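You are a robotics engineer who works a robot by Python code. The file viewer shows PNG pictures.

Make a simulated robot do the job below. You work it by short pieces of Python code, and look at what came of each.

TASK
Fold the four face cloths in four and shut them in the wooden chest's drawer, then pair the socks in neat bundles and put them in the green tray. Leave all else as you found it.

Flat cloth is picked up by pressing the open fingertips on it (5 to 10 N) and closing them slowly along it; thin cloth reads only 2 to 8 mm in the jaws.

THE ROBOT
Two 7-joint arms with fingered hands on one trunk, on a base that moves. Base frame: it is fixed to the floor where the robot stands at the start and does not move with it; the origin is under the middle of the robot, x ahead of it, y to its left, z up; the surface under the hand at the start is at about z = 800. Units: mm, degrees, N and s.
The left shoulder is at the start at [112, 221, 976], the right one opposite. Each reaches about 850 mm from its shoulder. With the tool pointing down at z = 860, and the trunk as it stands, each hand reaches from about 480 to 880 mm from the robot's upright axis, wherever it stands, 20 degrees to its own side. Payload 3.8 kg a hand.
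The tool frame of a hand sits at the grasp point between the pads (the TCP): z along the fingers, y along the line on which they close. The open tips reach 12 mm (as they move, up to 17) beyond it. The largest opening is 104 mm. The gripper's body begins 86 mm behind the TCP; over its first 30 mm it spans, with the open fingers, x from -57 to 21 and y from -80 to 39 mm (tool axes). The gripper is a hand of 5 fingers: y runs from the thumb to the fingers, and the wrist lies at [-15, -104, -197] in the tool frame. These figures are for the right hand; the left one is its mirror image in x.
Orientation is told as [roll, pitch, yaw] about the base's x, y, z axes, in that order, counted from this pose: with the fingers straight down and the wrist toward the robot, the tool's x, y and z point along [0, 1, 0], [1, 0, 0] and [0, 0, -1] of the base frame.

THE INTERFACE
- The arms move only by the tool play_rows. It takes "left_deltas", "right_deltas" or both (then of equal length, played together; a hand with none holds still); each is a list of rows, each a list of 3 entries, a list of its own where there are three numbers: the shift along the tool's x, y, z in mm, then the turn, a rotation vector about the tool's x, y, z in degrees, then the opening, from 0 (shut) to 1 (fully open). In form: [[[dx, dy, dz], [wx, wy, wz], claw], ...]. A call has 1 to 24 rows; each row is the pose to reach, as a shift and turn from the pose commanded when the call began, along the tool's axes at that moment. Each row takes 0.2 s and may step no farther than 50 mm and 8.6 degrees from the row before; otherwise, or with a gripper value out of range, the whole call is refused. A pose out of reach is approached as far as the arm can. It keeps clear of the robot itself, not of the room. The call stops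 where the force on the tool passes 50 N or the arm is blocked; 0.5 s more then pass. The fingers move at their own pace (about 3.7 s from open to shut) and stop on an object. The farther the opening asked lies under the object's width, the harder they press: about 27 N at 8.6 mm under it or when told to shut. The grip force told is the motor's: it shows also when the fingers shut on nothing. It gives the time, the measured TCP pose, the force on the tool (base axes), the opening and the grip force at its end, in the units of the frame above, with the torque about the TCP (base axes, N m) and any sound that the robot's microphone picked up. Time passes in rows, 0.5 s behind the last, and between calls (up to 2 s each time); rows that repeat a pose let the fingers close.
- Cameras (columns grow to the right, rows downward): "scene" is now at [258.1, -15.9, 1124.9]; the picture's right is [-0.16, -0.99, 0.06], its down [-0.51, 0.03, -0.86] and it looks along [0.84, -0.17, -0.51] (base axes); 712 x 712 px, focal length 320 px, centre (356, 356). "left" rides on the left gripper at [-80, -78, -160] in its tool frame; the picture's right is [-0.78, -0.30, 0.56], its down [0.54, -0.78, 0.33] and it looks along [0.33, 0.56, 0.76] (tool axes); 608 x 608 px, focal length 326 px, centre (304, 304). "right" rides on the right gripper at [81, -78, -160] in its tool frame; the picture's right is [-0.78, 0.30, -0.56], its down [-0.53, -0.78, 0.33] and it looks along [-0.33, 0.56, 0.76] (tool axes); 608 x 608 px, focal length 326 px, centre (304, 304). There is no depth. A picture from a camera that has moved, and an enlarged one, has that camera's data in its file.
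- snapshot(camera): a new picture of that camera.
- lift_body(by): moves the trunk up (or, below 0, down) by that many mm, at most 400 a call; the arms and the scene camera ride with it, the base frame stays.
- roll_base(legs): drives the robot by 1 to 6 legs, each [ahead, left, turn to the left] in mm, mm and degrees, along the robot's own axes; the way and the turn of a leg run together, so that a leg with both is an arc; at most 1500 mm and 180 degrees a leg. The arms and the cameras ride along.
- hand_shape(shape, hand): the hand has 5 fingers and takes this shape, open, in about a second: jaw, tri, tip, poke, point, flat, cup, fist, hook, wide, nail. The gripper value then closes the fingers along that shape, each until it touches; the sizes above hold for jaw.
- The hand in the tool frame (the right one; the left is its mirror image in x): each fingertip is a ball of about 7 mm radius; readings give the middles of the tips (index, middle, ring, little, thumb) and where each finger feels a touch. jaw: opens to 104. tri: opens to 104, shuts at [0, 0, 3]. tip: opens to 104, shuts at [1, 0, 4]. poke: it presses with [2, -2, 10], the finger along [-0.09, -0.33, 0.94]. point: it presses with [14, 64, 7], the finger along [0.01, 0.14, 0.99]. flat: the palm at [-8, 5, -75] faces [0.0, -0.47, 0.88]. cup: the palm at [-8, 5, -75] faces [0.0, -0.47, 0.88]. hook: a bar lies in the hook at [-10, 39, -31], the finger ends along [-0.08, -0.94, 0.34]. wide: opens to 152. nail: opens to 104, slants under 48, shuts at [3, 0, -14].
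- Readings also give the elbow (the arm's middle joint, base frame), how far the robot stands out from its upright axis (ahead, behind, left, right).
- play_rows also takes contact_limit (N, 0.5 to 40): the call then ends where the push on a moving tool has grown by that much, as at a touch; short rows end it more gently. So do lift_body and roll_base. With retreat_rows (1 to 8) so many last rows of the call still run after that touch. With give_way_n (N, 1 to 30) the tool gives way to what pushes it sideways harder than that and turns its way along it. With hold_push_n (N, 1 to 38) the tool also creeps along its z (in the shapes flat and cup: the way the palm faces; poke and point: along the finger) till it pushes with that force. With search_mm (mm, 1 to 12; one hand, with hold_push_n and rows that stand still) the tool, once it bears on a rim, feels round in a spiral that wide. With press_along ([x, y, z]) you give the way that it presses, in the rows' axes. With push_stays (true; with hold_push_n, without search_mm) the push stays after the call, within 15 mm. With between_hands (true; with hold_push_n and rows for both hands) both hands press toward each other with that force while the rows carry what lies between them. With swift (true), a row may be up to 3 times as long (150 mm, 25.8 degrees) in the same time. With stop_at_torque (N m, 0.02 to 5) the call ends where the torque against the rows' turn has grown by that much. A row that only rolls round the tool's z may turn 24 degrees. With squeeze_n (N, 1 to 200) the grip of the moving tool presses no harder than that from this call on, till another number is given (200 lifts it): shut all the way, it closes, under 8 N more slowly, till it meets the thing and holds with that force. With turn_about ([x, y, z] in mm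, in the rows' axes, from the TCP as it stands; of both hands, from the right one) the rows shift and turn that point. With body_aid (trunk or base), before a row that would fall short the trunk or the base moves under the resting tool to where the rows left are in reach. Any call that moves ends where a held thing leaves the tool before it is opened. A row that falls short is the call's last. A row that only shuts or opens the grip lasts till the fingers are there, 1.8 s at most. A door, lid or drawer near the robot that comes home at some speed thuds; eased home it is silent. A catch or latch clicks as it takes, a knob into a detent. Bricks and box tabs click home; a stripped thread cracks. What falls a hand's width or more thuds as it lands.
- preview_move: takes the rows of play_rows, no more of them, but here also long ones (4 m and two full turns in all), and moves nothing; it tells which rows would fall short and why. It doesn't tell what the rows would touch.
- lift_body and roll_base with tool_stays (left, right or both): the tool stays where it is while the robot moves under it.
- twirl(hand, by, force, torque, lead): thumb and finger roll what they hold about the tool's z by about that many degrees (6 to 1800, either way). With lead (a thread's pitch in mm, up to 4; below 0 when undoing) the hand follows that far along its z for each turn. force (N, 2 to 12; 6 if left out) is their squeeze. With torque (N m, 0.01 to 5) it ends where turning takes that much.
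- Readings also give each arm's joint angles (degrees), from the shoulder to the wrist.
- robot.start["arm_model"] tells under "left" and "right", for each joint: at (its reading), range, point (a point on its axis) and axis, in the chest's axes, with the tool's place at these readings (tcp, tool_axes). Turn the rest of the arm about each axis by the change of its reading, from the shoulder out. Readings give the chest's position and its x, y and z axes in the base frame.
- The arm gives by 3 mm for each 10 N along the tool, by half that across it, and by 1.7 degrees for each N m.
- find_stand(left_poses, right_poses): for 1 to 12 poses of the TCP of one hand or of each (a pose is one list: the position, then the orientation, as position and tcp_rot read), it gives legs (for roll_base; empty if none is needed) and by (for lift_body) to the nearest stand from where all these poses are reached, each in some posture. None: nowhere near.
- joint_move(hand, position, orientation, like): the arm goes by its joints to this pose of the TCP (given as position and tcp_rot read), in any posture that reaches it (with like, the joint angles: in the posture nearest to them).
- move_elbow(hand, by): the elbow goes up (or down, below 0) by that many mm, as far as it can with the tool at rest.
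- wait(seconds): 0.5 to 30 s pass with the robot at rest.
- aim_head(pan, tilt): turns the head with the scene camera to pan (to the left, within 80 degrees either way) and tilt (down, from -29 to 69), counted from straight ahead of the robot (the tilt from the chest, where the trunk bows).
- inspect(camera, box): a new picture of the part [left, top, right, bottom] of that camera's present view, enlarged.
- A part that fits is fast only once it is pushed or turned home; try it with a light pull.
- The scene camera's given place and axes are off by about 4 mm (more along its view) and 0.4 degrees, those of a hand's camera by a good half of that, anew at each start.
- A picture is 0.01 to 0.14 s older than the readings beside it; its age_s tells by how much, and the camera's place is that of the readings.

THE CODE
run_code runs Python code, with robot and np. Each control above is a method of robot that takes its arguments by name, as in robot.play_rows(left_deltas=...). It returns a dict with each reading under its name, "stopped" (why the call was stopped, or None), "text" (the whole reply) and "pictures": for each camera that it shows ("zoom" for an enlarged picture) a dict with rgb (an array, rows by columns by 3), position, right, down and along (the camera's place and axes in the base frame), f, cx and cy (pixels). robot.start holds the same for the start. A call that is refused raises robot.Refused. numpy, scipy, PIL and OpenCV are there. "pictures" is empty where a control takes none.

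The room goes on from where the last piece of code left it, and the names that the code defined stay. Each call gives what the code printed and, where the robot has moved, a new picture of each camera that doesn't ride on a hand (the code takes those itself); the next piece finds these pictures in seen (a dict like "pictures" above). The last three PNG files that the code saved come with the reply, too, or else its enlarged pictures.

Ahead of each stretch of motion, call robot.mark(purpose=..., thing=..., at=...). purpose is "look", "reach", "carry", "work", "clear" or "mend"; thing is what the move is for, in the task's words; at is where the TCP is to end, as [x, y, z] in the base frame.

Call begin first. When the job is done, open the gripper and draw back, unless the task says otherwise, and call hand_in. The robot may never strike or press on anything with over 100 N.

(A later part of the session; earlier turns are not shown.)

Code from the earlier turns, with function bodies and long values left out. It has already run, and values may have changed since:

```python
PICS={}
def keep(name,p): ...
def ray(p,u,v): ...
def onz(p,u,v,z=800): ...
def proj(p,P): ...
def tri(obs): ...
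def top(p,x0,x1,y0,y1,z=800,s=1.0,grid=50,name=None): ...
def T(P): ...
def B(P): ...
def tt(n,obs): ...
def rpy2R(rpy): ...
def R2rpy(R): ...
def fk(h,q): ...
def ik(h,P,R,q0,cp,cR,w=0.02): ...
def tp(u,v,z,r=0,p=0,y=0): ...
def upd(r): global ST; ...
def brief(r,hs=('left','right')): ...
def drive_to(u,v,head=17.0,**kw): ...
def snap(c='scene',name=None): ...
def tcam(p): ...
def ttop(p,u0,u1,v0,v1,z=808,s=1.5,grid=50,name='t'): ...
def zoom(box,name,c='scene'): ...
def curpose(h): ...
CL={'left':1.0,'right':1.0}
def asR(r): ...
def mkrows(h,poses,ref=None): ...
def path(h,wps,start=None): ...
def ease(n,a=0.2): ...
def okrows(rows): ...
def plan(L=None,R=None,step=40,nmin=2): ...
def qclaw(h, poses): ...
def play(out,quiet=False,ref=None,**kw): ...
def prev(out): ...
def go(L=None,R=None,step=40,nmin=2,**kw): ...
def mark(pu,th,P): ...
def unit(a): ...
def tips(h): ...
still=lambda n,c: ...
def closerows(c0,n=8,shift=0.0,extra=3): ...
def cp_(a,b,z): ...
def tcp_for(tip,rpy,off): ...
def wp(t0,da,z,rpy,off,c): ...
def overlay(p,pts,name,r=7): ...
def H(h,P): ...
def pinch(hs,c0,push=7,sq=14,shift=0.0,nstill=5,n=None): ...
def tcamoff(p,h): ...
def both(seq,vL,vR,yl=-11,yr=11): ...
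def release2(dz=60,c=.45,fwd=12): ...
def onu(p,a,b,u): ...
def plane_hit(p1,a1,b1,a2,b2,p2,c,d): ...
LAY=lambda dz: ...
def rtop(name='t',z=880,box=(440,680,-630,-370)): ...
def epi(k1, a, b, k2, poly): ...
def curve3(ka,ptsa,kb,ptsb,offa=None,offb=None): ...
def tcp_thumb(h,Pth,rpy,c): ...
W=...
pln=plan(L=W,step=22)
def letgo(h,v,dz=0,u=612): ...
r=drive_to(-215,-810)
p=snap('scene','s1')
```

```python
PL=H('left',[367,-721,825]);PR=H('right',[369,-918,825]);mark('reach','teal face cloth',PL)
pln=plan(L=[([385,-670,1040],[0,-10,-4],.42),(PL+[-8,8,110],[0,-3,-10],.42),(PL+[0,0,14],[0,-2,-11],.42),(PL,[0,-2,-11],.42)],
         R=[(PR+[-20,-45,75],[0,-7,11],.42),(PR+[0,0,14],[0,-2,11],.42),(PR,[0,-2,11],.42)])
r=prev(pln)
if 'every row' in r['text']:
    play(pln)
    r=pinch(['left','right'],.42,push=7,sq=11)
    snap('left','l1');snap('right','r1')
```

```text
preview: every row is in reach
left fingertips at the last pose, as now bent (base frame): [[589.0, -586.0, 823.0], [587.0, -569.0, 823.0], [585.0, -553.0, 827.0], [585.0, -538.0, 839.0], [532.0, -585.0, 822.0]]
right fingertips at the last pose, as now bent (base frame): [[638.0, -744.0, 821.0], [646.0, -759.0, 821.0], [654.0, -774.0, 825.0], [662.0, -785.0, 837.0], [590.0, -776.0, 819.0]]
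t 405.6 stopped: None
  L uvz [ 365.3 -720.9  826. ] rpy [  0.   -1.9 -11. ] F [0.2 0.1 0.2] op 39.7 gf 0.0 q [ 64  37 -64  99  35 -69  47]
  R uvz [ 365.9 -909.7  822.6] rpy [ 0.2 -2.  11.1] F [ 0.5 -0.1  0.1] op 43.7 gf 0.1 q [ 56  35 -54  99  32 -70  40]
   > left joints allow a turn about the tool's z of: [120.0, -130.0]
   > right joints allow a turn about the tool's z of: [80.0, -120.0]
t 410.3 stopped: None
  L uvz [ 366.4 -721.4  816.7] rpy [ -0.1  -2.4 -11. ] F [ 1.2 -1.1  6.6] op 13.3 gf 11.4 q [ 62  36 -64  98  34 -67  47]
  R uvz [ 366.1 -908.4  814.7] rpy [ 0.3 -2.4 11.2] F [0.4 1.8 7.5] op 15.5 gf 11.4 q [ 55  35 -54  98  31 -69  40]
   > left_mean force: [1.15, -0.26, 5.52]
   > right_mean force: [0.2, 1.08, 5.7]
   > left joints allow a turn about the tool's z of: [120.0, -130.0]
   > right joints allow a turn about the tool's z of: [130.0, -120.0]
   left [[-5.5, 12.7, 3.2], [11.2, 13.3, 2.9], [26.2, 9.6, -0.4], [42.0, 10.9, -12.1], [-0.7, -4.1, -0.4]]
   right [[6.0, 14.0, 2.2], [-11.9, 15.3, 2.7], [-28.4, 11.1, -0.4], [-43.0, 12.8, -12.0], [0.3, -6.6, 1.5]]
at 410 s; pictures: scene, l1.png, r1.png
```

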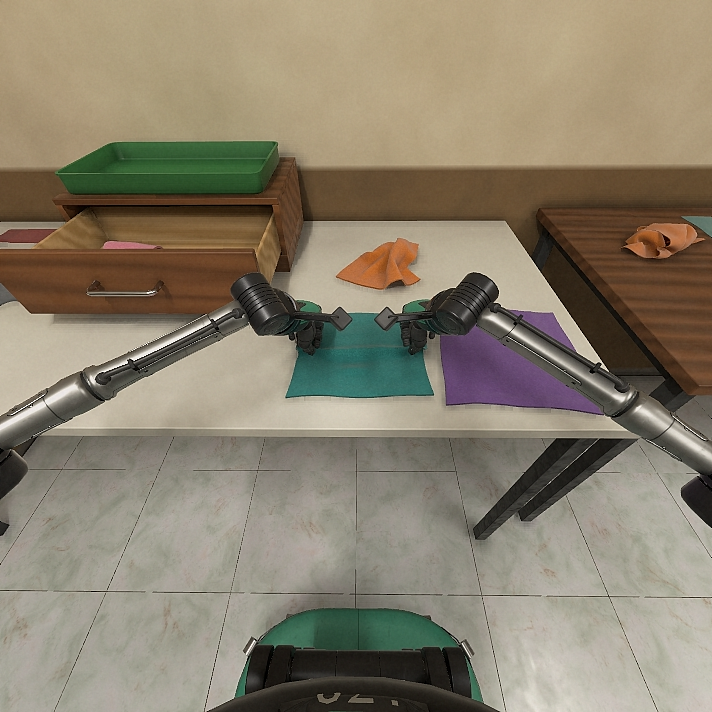

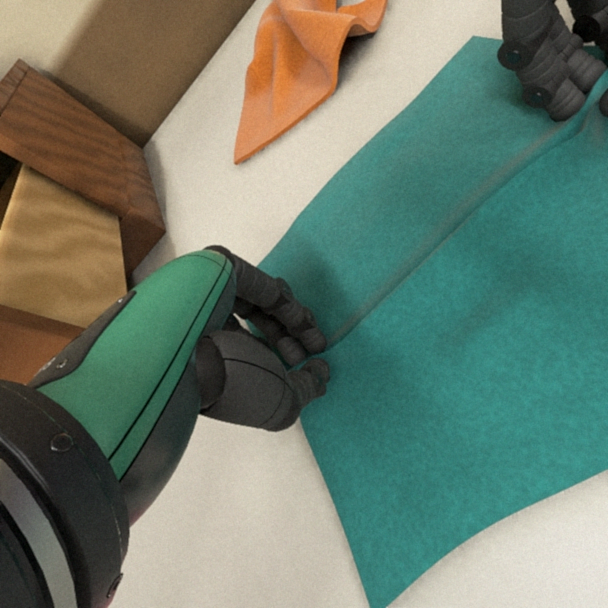

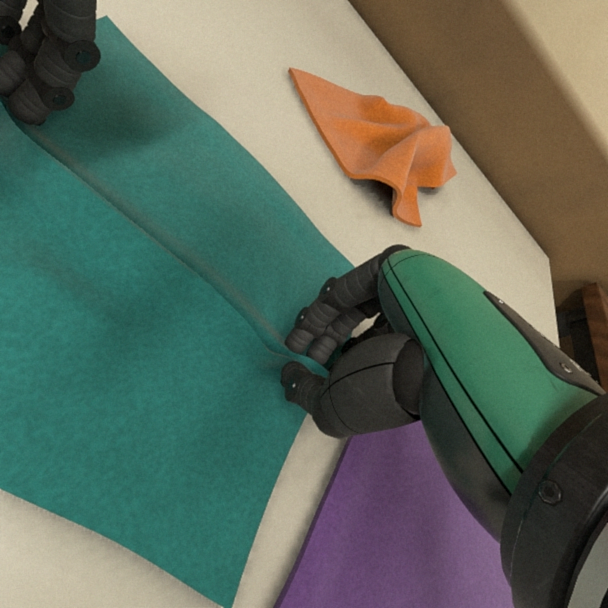

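```python
vL,vR=-721,-908.5
mark('work','teal face cloth',[250,vL,950])
L,R=both([(364,860,-2),(335,935,0),(255,952,3)],vL,vR)
pln=plan(L=L,R=R,step=32);r=prev(pln)
if 'every row' in r['text']:
    r=play(pln,squeeze_n=9);print(r['left_fingertips'],r['right_fingertips'])
    snap('left','l1');snap('right','r1')
```

```text
preview: every row is in reach
left fingertips at the last pose, as now bent (base frame): [[467.0, -620.0, 944.0], [465.0, -603.0, 944.0], [460.0, -587.0, 947.0], [461.0, -572.0, 959.0], [449.0, -617.0, 948.0]]
right fingertips at the last pose, as now bent (base frame): [[517.0, -783.0, 942.0], [526.0, -797.0, 942.0], [530.0, -814.0, 946.0], [540.0, -826.0, 957.0], [502.0, -796.0, 945.0]]
t 412.4 stopped: None
  L uvz [ 253.8 -720.7  947.9] rpy [  0.    3.2 -10.9] F [0.3 0.  0.1] op 11.2 gf 9.0 q [ 70  43 -56 124  50 -94  54]
  R uvz [ 253.4 -909.1  945.4] rpy [-0.2  3.1 10.7] F [ 0.2  0.4 -0.4] op 11.5 gf 9.3 q [ 61  40 -46 124  45 -98  49]
   > left joints allow a turn about the tool's z of: [210.0, -140.0]
   > right joints allow a turn about the tool's z of: [140.0, -210.0]
[[-5.8, 11.7, 3.3], [11.2, 13.3, 2.9], [27.0, 7.7, -0.4], [42.1, 10.5, -11.5], [-0.8, -5.9, 1.6]] [[5.5, 11.8, 3.6], [-11.5, 13.2, 2.2], [-27.5, 9.4, -0.5], [-42.3, 11.8, -11.9], [2.0, -7.6, 0.9]]
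at 413 s; pictures: scene, l1.png, r1.png
```

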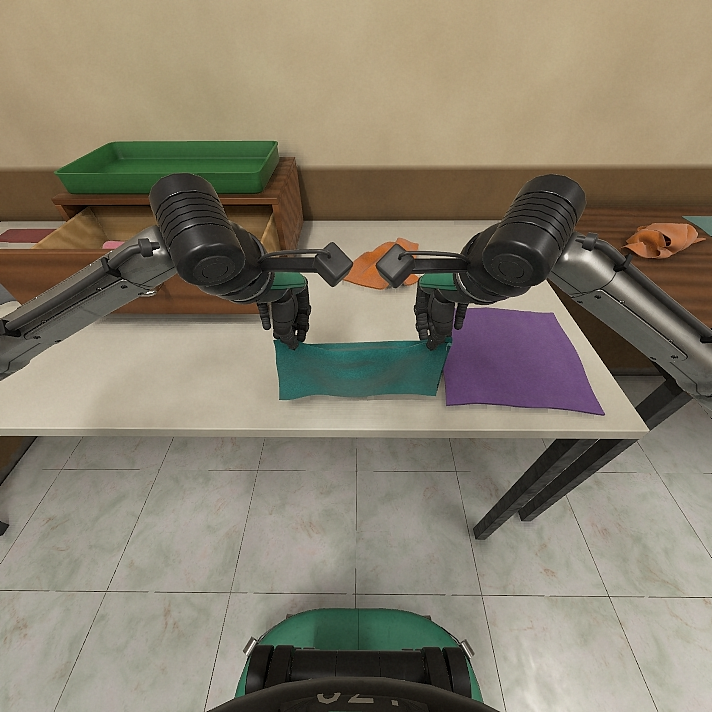

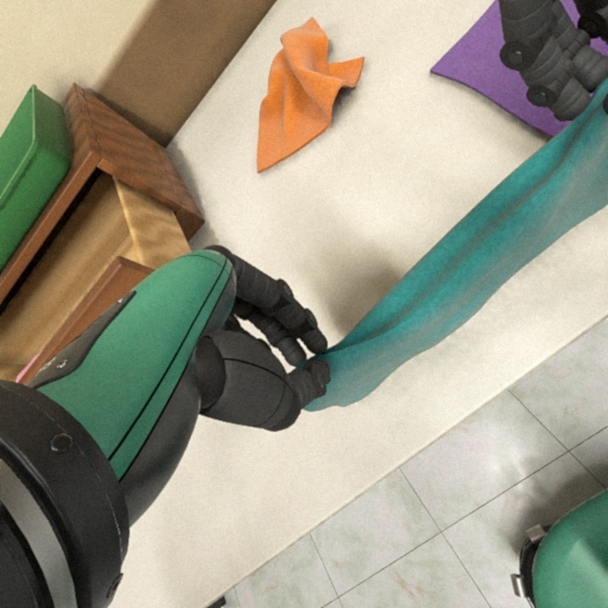

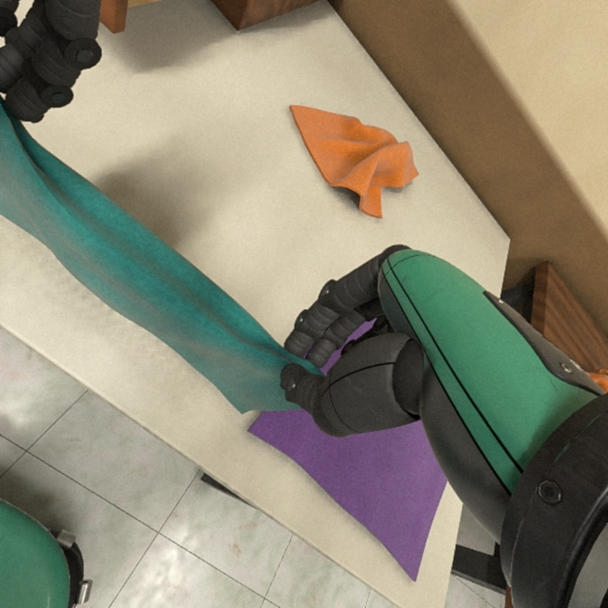

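```python
vL,vR=-711,-898.5
mark('work','teal face cloth',[385,vL,826])
L,R=both([(175,948,6),(150,925,10),(165,900,10),(230,878,10),(312,848,10),(385,826,10)],vL,vR)
pln=plan(L=L,R=R,step=30);r=prev(pln)
if 'every row' in r['text']:
    r=play(pln)
    mark('clear','teal face cloth',[397,vL,886])
    r=release2()
    snap('left','l1');snap('right','r1');z=zoom([250,300,470,450],'z1')
    ttop(z,190,450,-1000,-640,z=812,s=2.5,grid=20,name='t1')
```

```text
preview: every row is in reach
left fingertips at the last pose, as now bent (base frame): [[587.0, -573.0, 820.0], [586.0, -556.0, 820.0], [580.0, -540.0, 824.0], [583.0, -525.0, 836.0], [569.0, -570.0, 826.0]]
right fingertips at the last pose, as now bent (base frame): [[635.0, -736.0, 818.0], [643.0, -751.0, 818.0], [648.0, -767.0, 822.0], [659.0, -778.0, 834.0], [621.0, -749.0, 824.0]]
t 417.4 stopped: None
  L uvz [ 383.7 -711.7  826.2] rpy [  0.2  10.2 -11.1] F [-0.2 -0.3  0.2] op 10.8 gf 9.1 q [ 69  29 -62  83  47 -76  36]
  R uvz [ 381.2 -897.8  823.6] rpy [ 0.2 10.1 11. ] F [-0.2  0.3  0.7] op 11.5 gf 9.0 q [ 67  27 -59  83  44 -77  35]
   > left joints allow a turn about the tool's z of: [80.0, -90.0]
   > right joints allow a turn about the tool's z of: [90.0, -80.0]
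t 420.0 stopped: None
  L uvz [ 396.7 -710.9  885.9] rpy [  0.2  10.2 -11.1] F [0.3 0.3 0.3] op 45.3 gf 0.0 q [ 74  28 -59  82  50 -82  33]
  R uvz [ 393.3 -897.1  883.1] rpy [ 0.1 10.1 11.1] F [ 0.2 -0.1  0. ] op 43.7 gf 0.1 q [ 72  25 -56  82  47 -83  33]
   > left joints allow a turn about the tool's z of: [80.0, -90.0]
   > right joints allow a turn about the tool's z of: [90.0, -80.0]
at 420 s; pictures: scene, r1.png, z1.png, t1.png
```

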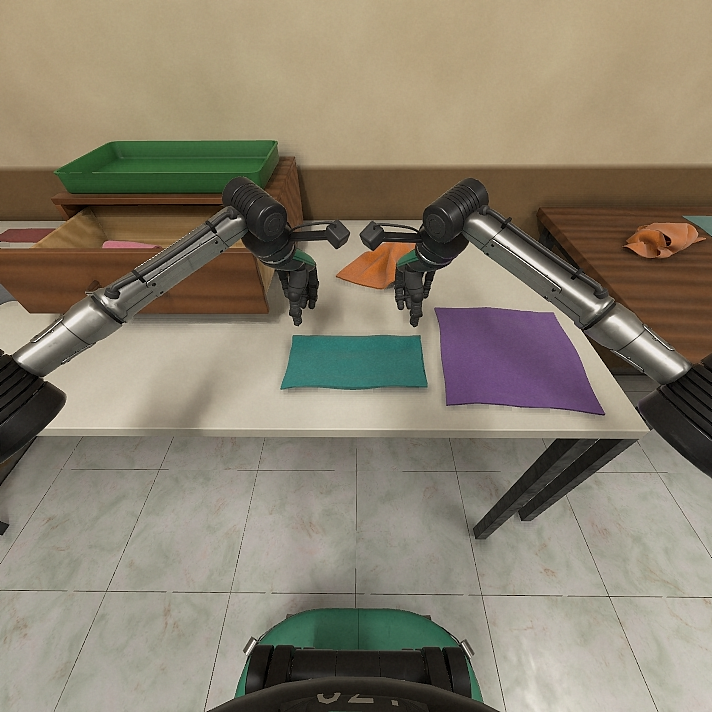

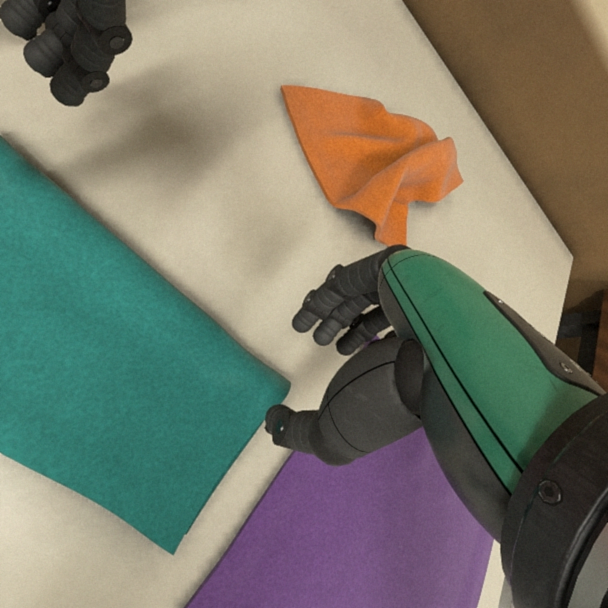

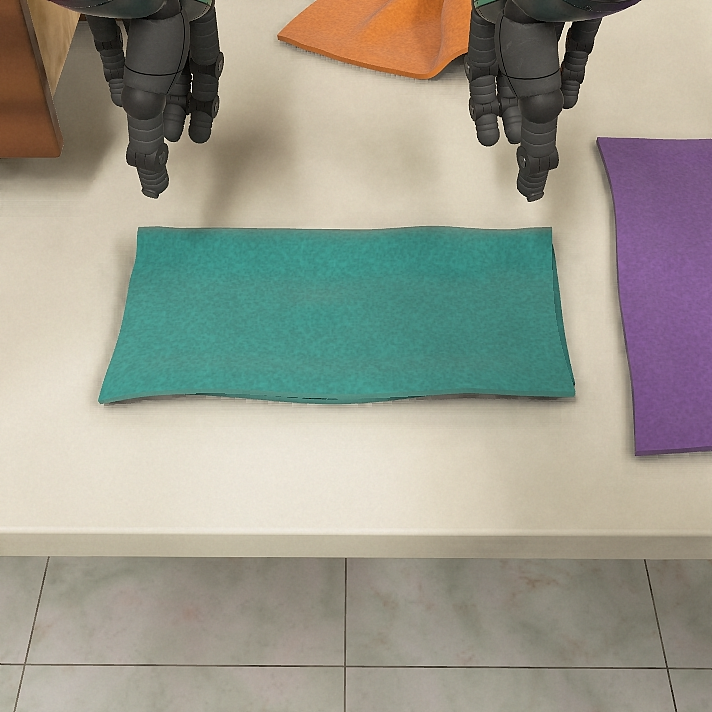

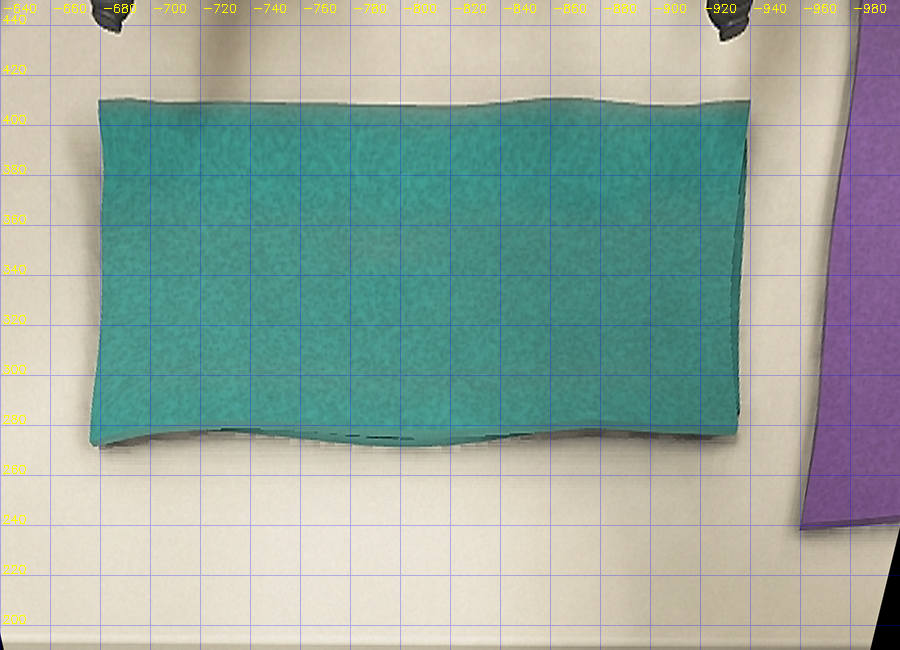

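```python
Pp=H('left',[341,-803,832]);mark('reach','teal face cloth',Pp)
pln=plan(L=[([362,-745,890],[0,3,-50],.58),(Pp+[0,6,32],[0,-2,-87],.58),(Pp+[0,0,10],[0,-2,-90],.58),(Pp,[0,-2,-90],.58)],R=[([360,-980,915],[0,0,11],.42),([325,-1045,930],[0,-8,11],.42)])
r=prev(pln)
if 'every row' in r['text']:
    play(pln)
    r=pinch(['left'],.58,push=8,sq=11)
    snap('left','l1');z=zoom([250,300,470,450],'z1')
```

```text
preview: every row is in reach
left fingertips at the last pose, as now bent (base frame): [[562.0, -699.0, 829.0], [579.0, -694.0, 829.0], [594.0, -690.0, 833.0], [609.0, -687.0, 845.0], [550.0, -639.0, 828.0]]
right fingertips at the last pose, as now bent (base frame): [[641.0, -885.0, 931.0], [649.0, -900.0, 931.0], [657.0, -914.0, 935.0], [665.0, -927.0, 948.0], [590.0, -918.0, 924.0]]
t 423.3 stopped: None
  L uvz [ 339.4 -802.5  831.7] rpy [ -0.1  -1.9 -89.8] F [0.2 0.4 0.3] op 59.2 gf 0.0 q [ 68  22 -58  71  87 -73 -53]
  R uvz [  325.2 -1044.8   930.7] rpy [-0.2 -7.6 10.8] F [ 0.3  0.1 -0.1] op 43.7 gf 0.0 q [ 55  65 -43 118  52 -66  36]
   > left joints allow a turn about the tool's z of: [50.0, -200.0]
   > right joints allow a turn about the tool's z of: [140.0, -190.0]
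t 428.4 stopped: None
  L uvz [ 340.  -804.7  819.1] rpy [  0.2  -2.4 -89.8] F [ 0.1 -1.3  8.7] op 18.6 gf 10.9 q [ 67  21 -58  70  87 -72 -55]
   > left_mean force: [0.2, -0.27, 6.22]
   > right_mean force: [0.23, 0.08, -0.01]
   > left joints allow a turn about the tool's z of: [40.0, -150.0]
   left [[-5.6, 14.7, 3.1], [10.9, 15.8, 3.2], [27.5, 12.4, 0.0], [41.5, 14.5, -12.2], [-1.0, -7.9, 0.1]]
at 429 s; pictures: scene, l1.png, z1.png
```

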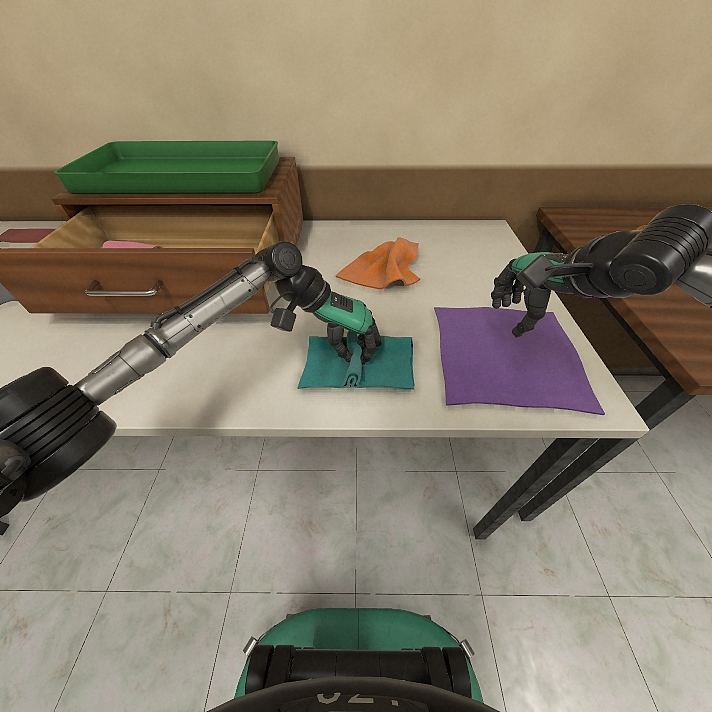

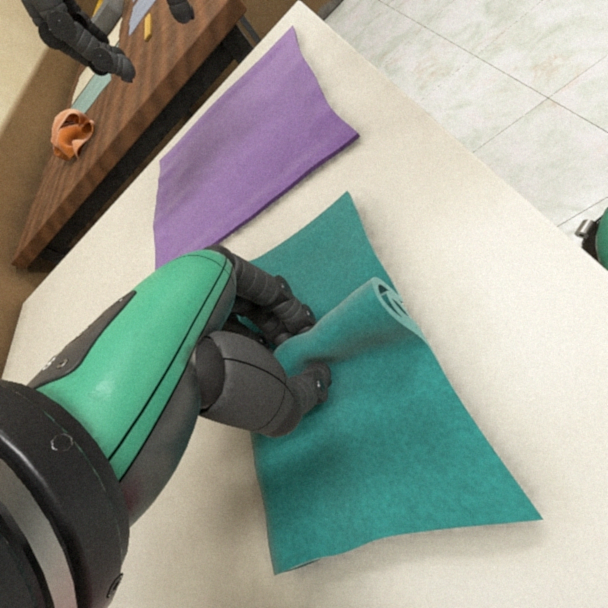

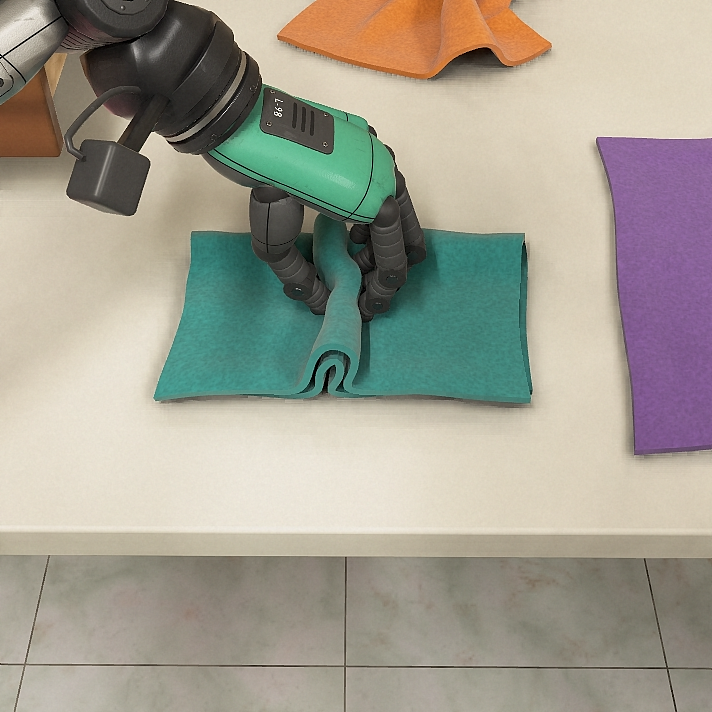

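```python
Pe=H('left',[290,-575,1062]);mark('carry','teal face cloth',Pe)
pln=plan(L=[(H('left',[339,-804,870]),[0,-2,-90],0),(H('left',[330,-780,965]),[0,-2,-75],0),(H('left',[308,-670,1035]),[0,-2,-33],0),(Pe,[0,-2,0],0)],step=34)
r=prev(pln)
if 'every row' in r['text']:
    r=play(pln,squeeze_n=9);print(r['left_fingertips'])
    mark('carry','teal face cloth',[396,-468,1062])
    r=drive_to(-117,-700);brief(r)
    snap('left','l1');zoom([300,290,500,490],'lz','left');z=zoom([100,200,300,400],'z1')
```

```text
preview: every row is in reach
left fingertips at the last pose, as now bent (base frame): [[461.0, -465.0, 1056.0], [457.0, -449.0, 1056.0], [449.0, -433.0, 1059.0], [446.0, -420.0, 1071.0], [438.0, -467.0, 1058.0]]
t 433.0 stopped: None
  L uvz [ 290.2 -573.7 1059. ] rpy [ 0.2 -2.  -0.2] F [ 0.3  0.2 -0.1] op 15.2 gf 9.3 q [ 78  62 -44 119  64 -93  46]
   > left joints allow a turn about the tool's z of: [190.0, -140.0]
[[-5.4, 13.4, 3.0], [10.7, 14.7, 3.3], [28.5, 11.3, 1.2], [41.9, 12.9, -12.4], [3.0, -8.1, 0.5]]
base uv [-115.5 -697.9] 17.0
t 435.3 stopped: None
  L uvz [ 396.5 -463.8 1059.2] rpy [ 0.2 -2.  -0.2] F [0.1 0.7 0.1] op 15.2 gf 9.4 q [ 78  62 -44 119  64 -93  46]
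  R uvz [ 432.4 -934.8  931.2] rpy [-0.1 -7.9 11.4] F [ 0.1 -0.   0. ] op 43.7 gf 0.0 q [ 54  65 -43 118  52 -65  36]
at 437 s; pictures: scene, l1.png, lz.png, z1.png
```

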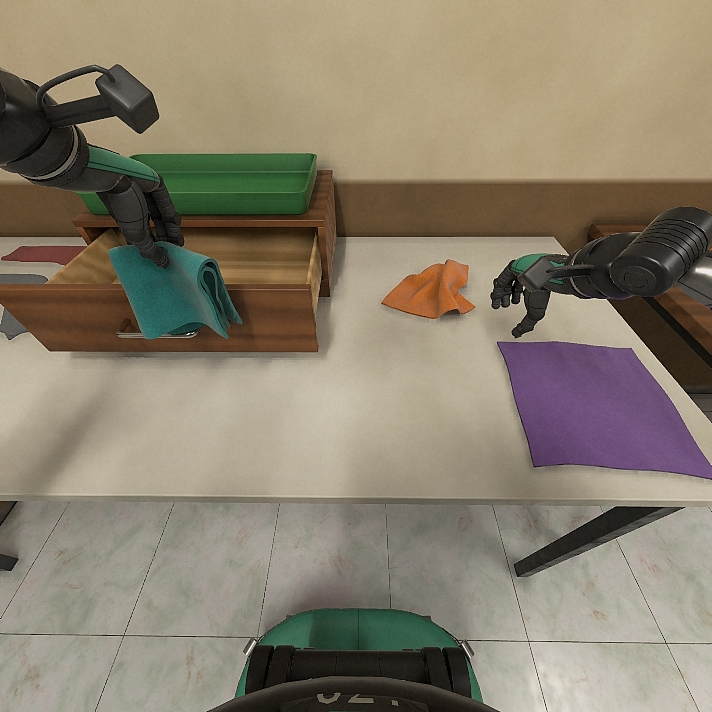

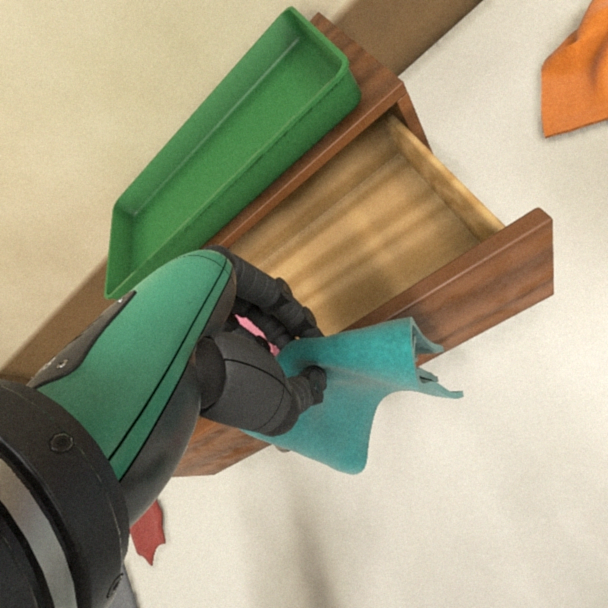

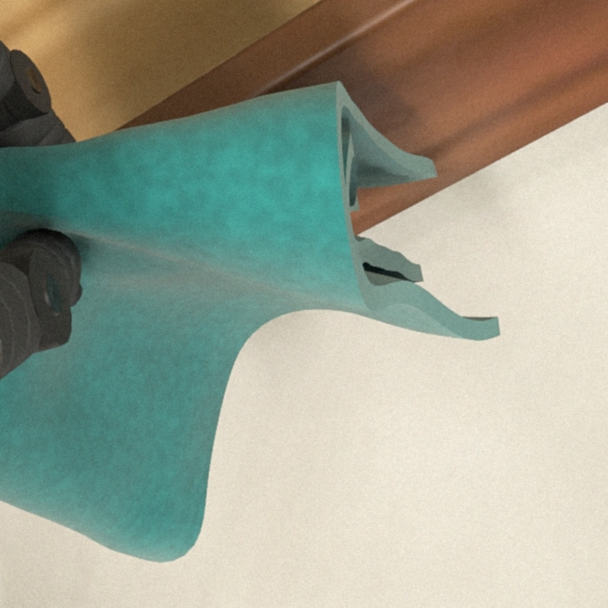

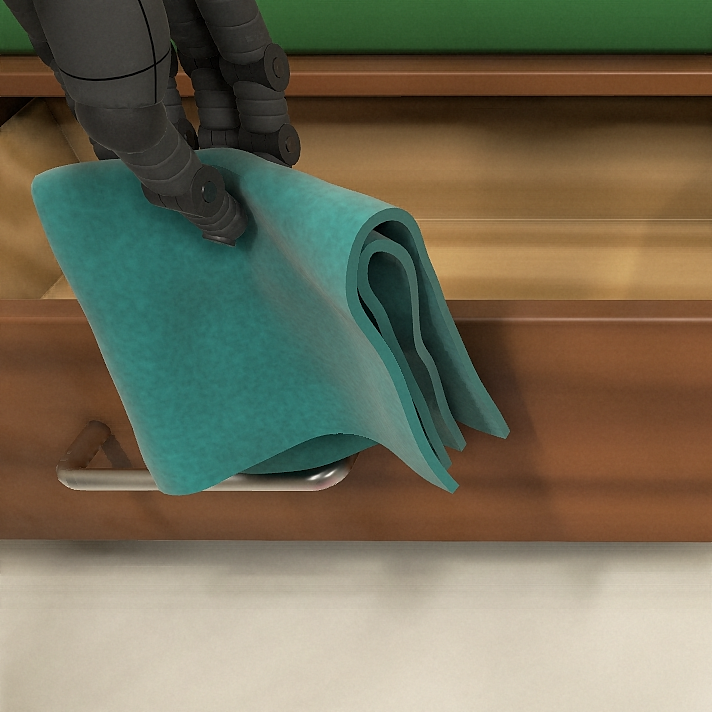

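```python
def laypath(v0,dz=0,sl=-20):
    return [(H('left',[u,v0+sl*f,z+dz*g]),[0,p_,0],0) for u,f,z,g,p_ in [(420,0,1060,0,1),(464,0,1038,0,9),(492,0,1000,.2,18),(504,0,956,.6,18),(535,.3,929,1,13),(573,.65,910,1,3),(600,.9,899,1,-8),(612,1,896,1,-13)]]
W=laypath(-474);mark('carry','teal face cloth',W[-1][0])
pln=plan(L=W,step=24);r=prev(pln)
if 'every row' in r['text']:
    r=play(pln)
    snap('left','l1');zoom([230,260,560,590],'lz','left')
    ttop(tcamoff(PICS['l1'],'left'),430,700,-640,-340,z=876,s=2.5,grid=20,name='t1')
```

```text
preview: every row is in reach
left fingertips at the last pose, as now bent (base frame): [[743.0, -295.0, 895.0], [740.0, -278.0, 896.0], [731.0, -263.0, 897.0], [726.0, -250.0, 910.0], [720.0, -293.0, 893.0]]
t 441.2 stopped: None
  L uvz [ 610.7 -492.9  896.1] rpy [  0.1 -12.8  -0.2] F [0.3 0.3 0.2] op 15.2 gf 9.3 q [ 72  35 -58  75  36 -56  38]
   > left joints allow a turn about the tool's z of: [70.0, -80.0]
at 441 s; pictures: scene, l1.png, lz.png, t1.png
```

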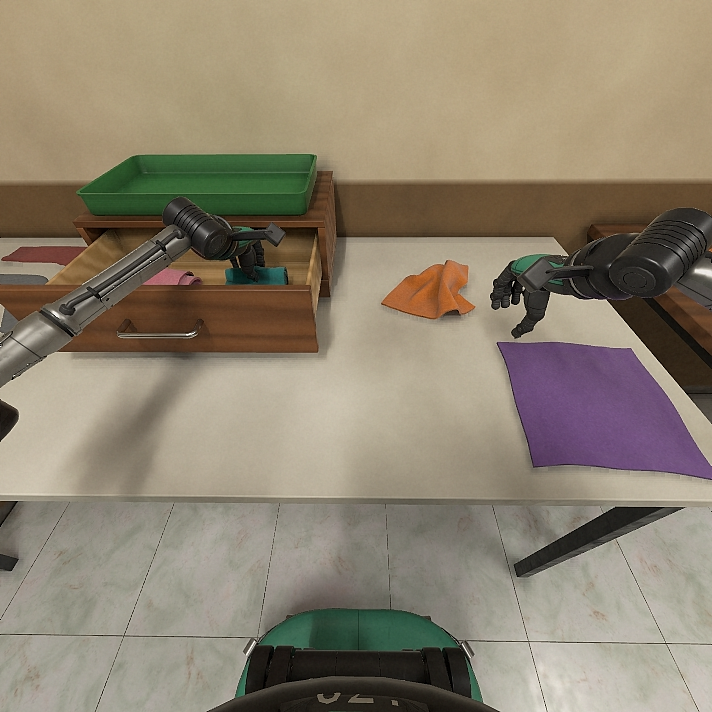

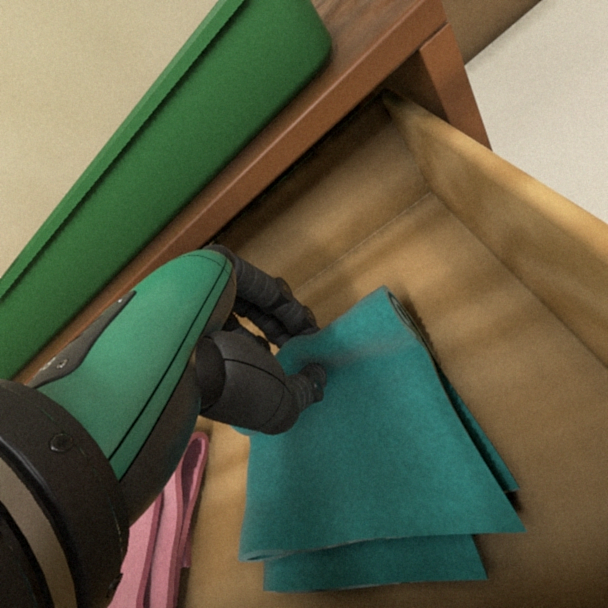

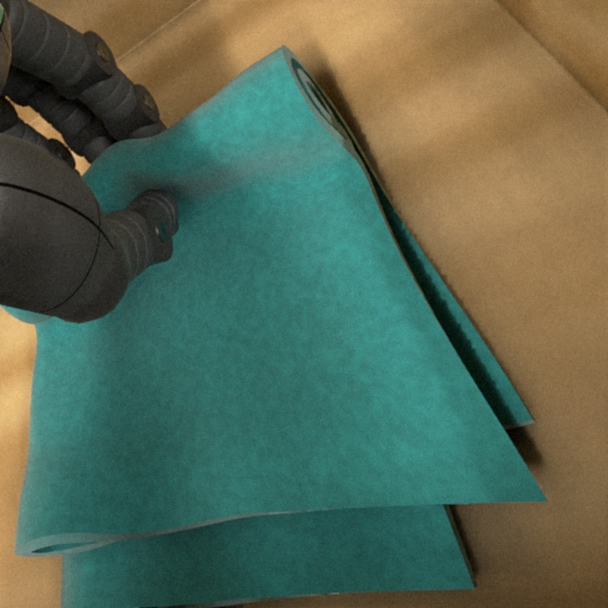

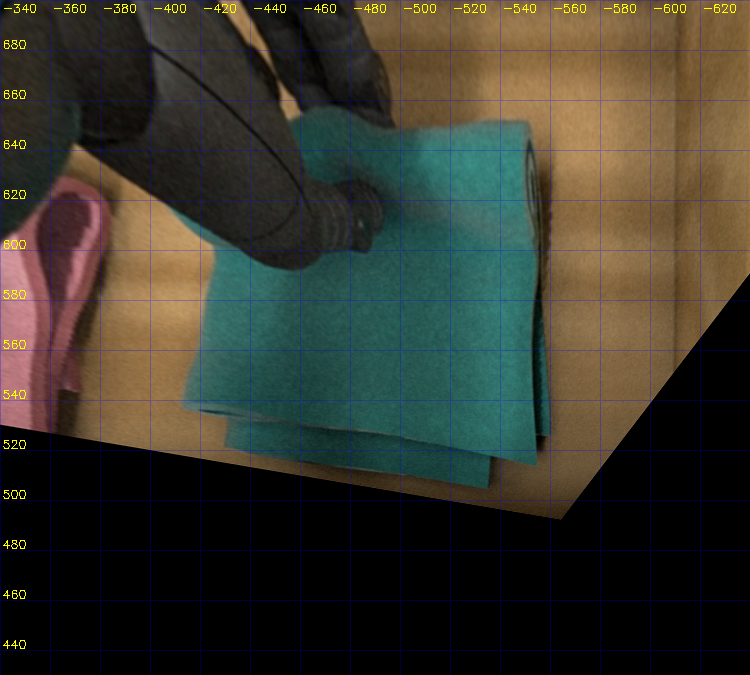

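```python
mark('clear','teal face cloth',H('left',[546,-494,1058]))
r=letgo('left',-494,dz=-3)
snap('left','l1')
ttop(tcamoff(PICS['l1'],'left'),430,700,-640,-160,z=880,s=2,grid=20,name='t1')
```

```text
t 443.8 stopped: None
  L uvz [ 544.8 -493.5 1056.2] rpy [  0.2 -15.2   0. ] F [0.5 0.5 0.1] op 40.3 gf 0.1 q [ 82  45 -53  96  44 -76  41]
   > left joints allow a turn about the tool's z of: [110.0, -120.0]
at 444 s; pictures: scene, l1.png, t1.png
```

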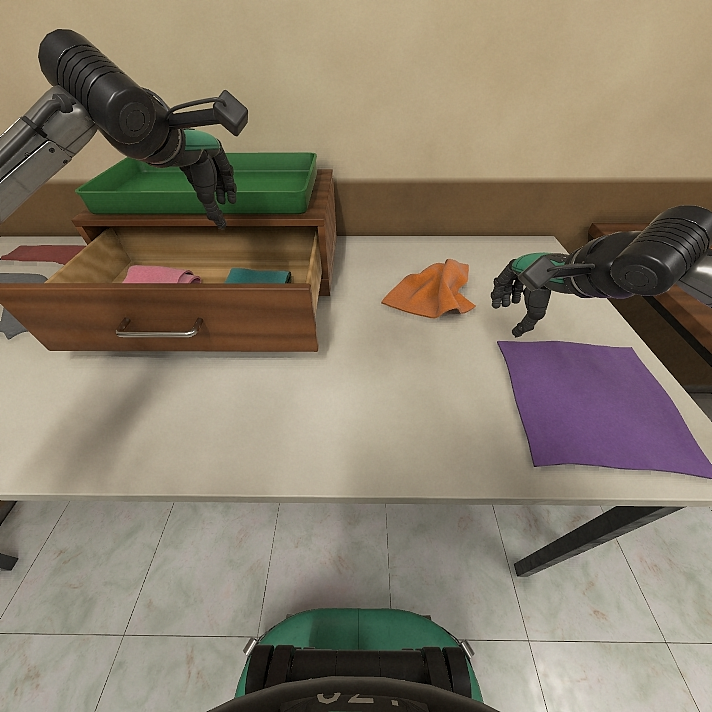

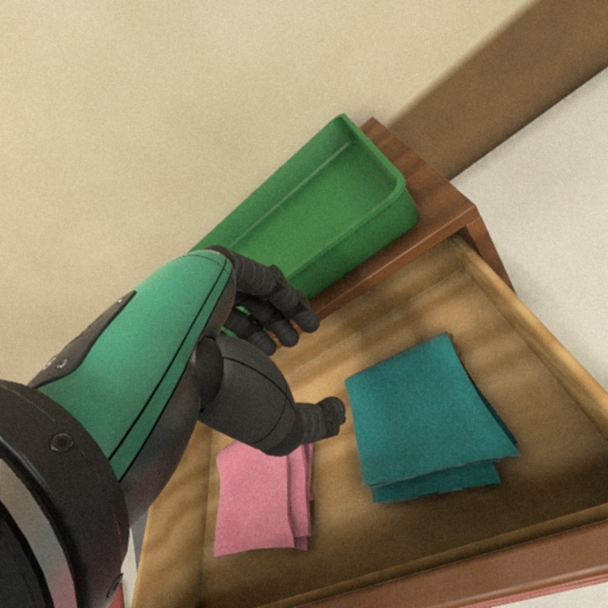

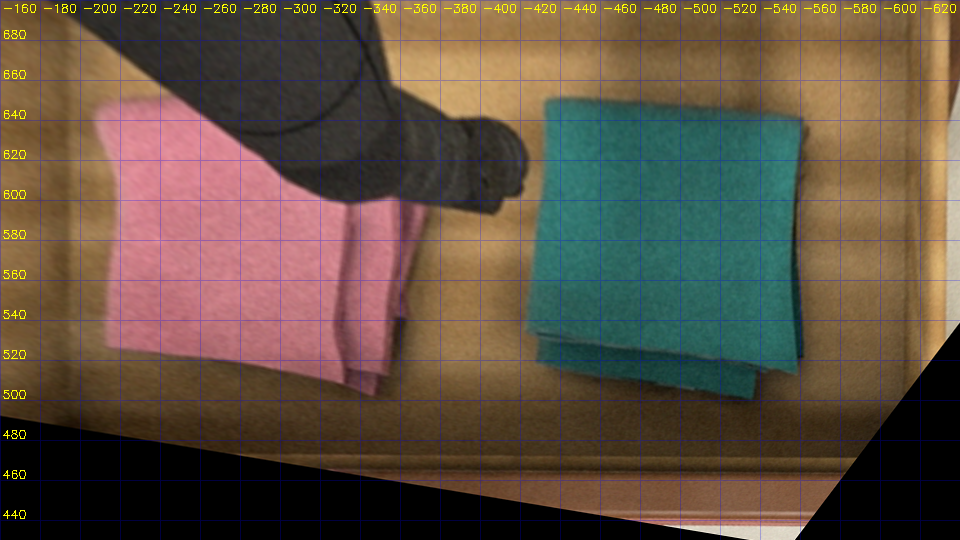

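```python
mark('reach','purple face cloth',[440,-870,1056])
r=drive_to(-218,-1075);brief(r)
p=snap('scene','s1');ttop(p,180,560,-1300,-900,z=807.5,s=2,grid=20,name='t1')
```

```text
base uv [ -219.8 -1075.4] 16.8
t 447.1 stopped: None
  L uvz [ 442.4 -871.5 1056.7] rpy [  0.1 -15.1   0. ] F [0.3 0.4 0. ] op 40.3 gf 0.1 q [ 82  45 -53  96  45 -76  41]
  R uvz [  329.8 -1313.2   931. ] rpy [ 0.  -7.9 11.4] F [ 0.2  0.  -0.1] op 43.7 gf 0.1 q [ 54  65 -43 118  52 -65  35]
at 447 s; pictures: scene, s1.png, t1.png
```

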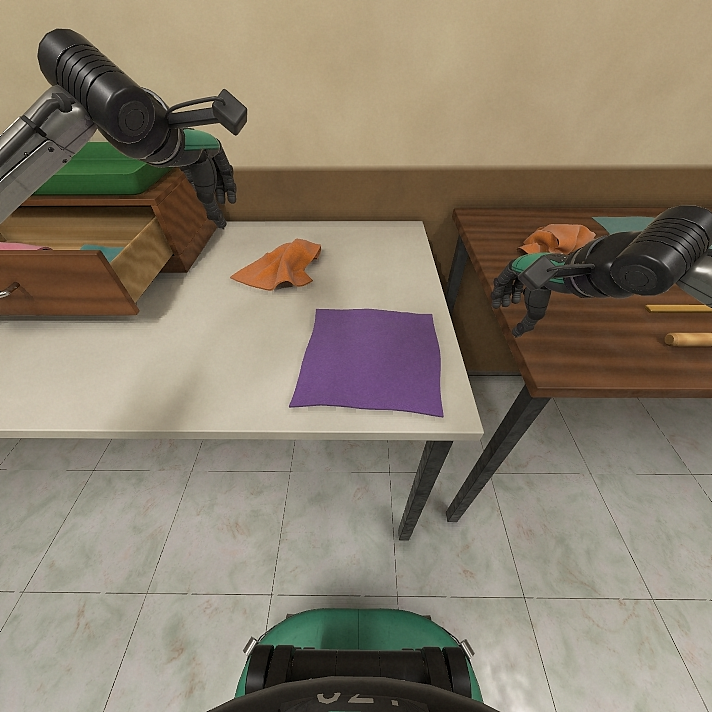

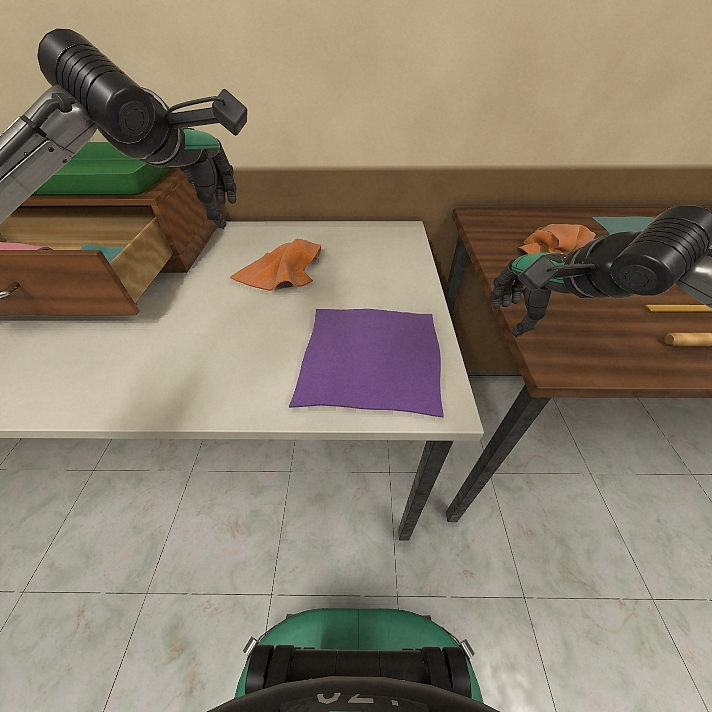

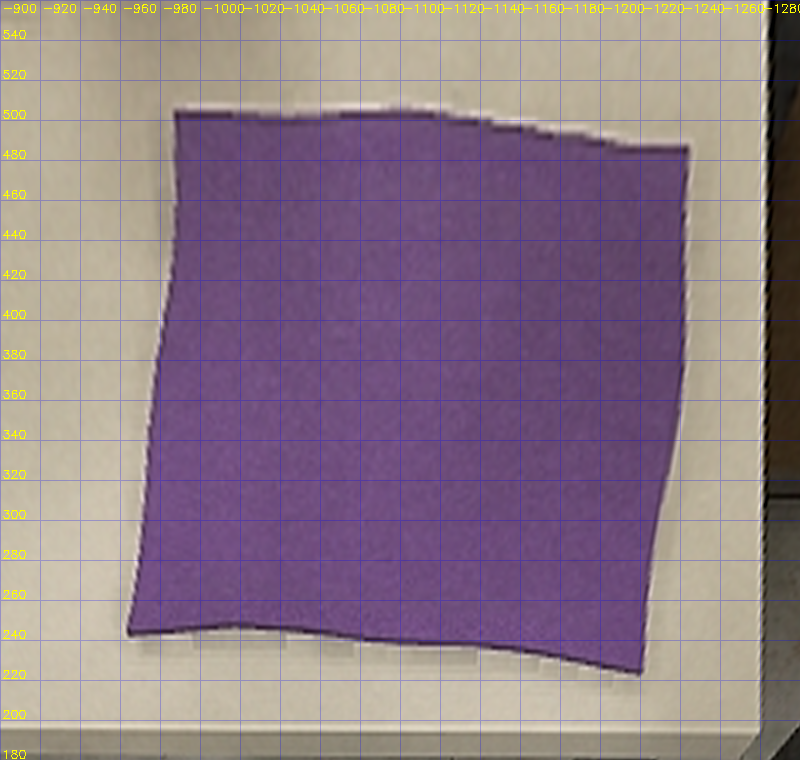

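```python
PL=H('left',[375,-1010,825]);PR=H('right',[358,-1207,825]);mark('reach','purple face cloth',PL)
CL['left']=.385
pln=plan(L=[(PL+[10,40,130],[0,-6,-11],.43),(PL+[0,0,16],[0,-2,-15.5],.43),(PL,[0,-2,-15.5],.43)],
         R=[(PR+[-10,-35,65],[0,-5,8],.43),(PR+[0,0,14],[0,-2,6.5],.43),(PR,[0,-2,6.5],.43)])
r=prev(pln)
if 'every row' in r['text']:
    play(pln)
    r=pinch(['left','right'],.43,push=7,sq=11)
    snap('left','l1');snap('right','r1')
```

```text
preview: every row is in reach
left fingertips at the last pose, as now bent (base frame): [[681.0, -861.0, 822.0], [679.0, -844.0, 821.0], [680.0, -827.0, 825.0], [682.0, -813.0, 838.0], [624.0, -856.0, 820.0]]
right fingertips at the last pose, as now bent (base frame): [[716.0, -1024.0, 820.0], [722.0, -1039.0, 820.0], [730.0, -1055.0, 824.0], [737.0, -1068.0, 836.0], [662.0, -1054.0, 818.0]]
t 449.3 stopped: None
  L uvz [  374.7 -1008.3   824.5] rpy [ -0.1  -2.1 -15.5] F [0.4 0.5 0.3] op 44.3 gf 0.0 q [ 65  34 -66  96  37 -66  43]
  R uvz [  355.9 -1196.7   822.7] rpy [-0.1 -1.9  6.4] F [ 0.3 -0.2  0.1] op 43.7 gf 0.1 q [ 55  39 -55 104  31 -72  47]
   > left joints allow a turn about the tool's z of: [110.0, -130.0]
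   > right joints allow a turn about the tool's z of: [70.0, -140.0]
t 454.8 stopped: None
  L uvz [  375.2 -1009.8   816.7] rpy [ -0.2  -2.7 -15.5] F [ 1.2 -1.4  7.4] op 13.0 gf 10.8 q [ 64  34 -66  95  36 -64  43]
  R uvz [  356.6 -1196.1   814. ] rpy [ 0.  -2.5  6.4] F [1.2 1.2 7.7] op 16.7 gf 11.4 q [ 54  39 -56 103  29 -71  47]
   > left_mean force: [0.97, -0.15, 5.85]
   > right_mean force: [0.34, 0.76, 5.81]
   > left joints allow a turn about the tool's z of: [110.0, -120.0]
   > right joints allow a turn about the tool's z of: [70.0, -140.0]
   left [[-5.2, 12.2, 2.5], [10.8, 12.9, 3.8], [27.8, 8.9, -0.7], [41.9, 11.6, -11.6], [-0.9, -5.9, 1.3]]
   right [[5.7, 14.4, 3.2], [-10.2, 15.3, 2.3], [-28.0, 11.0, -0.3], [-42.7, 13.2, -12.2], [1.1, -7.2, -0.7]]
at 455 s; pictures: scene, l1.png, r1.png
```

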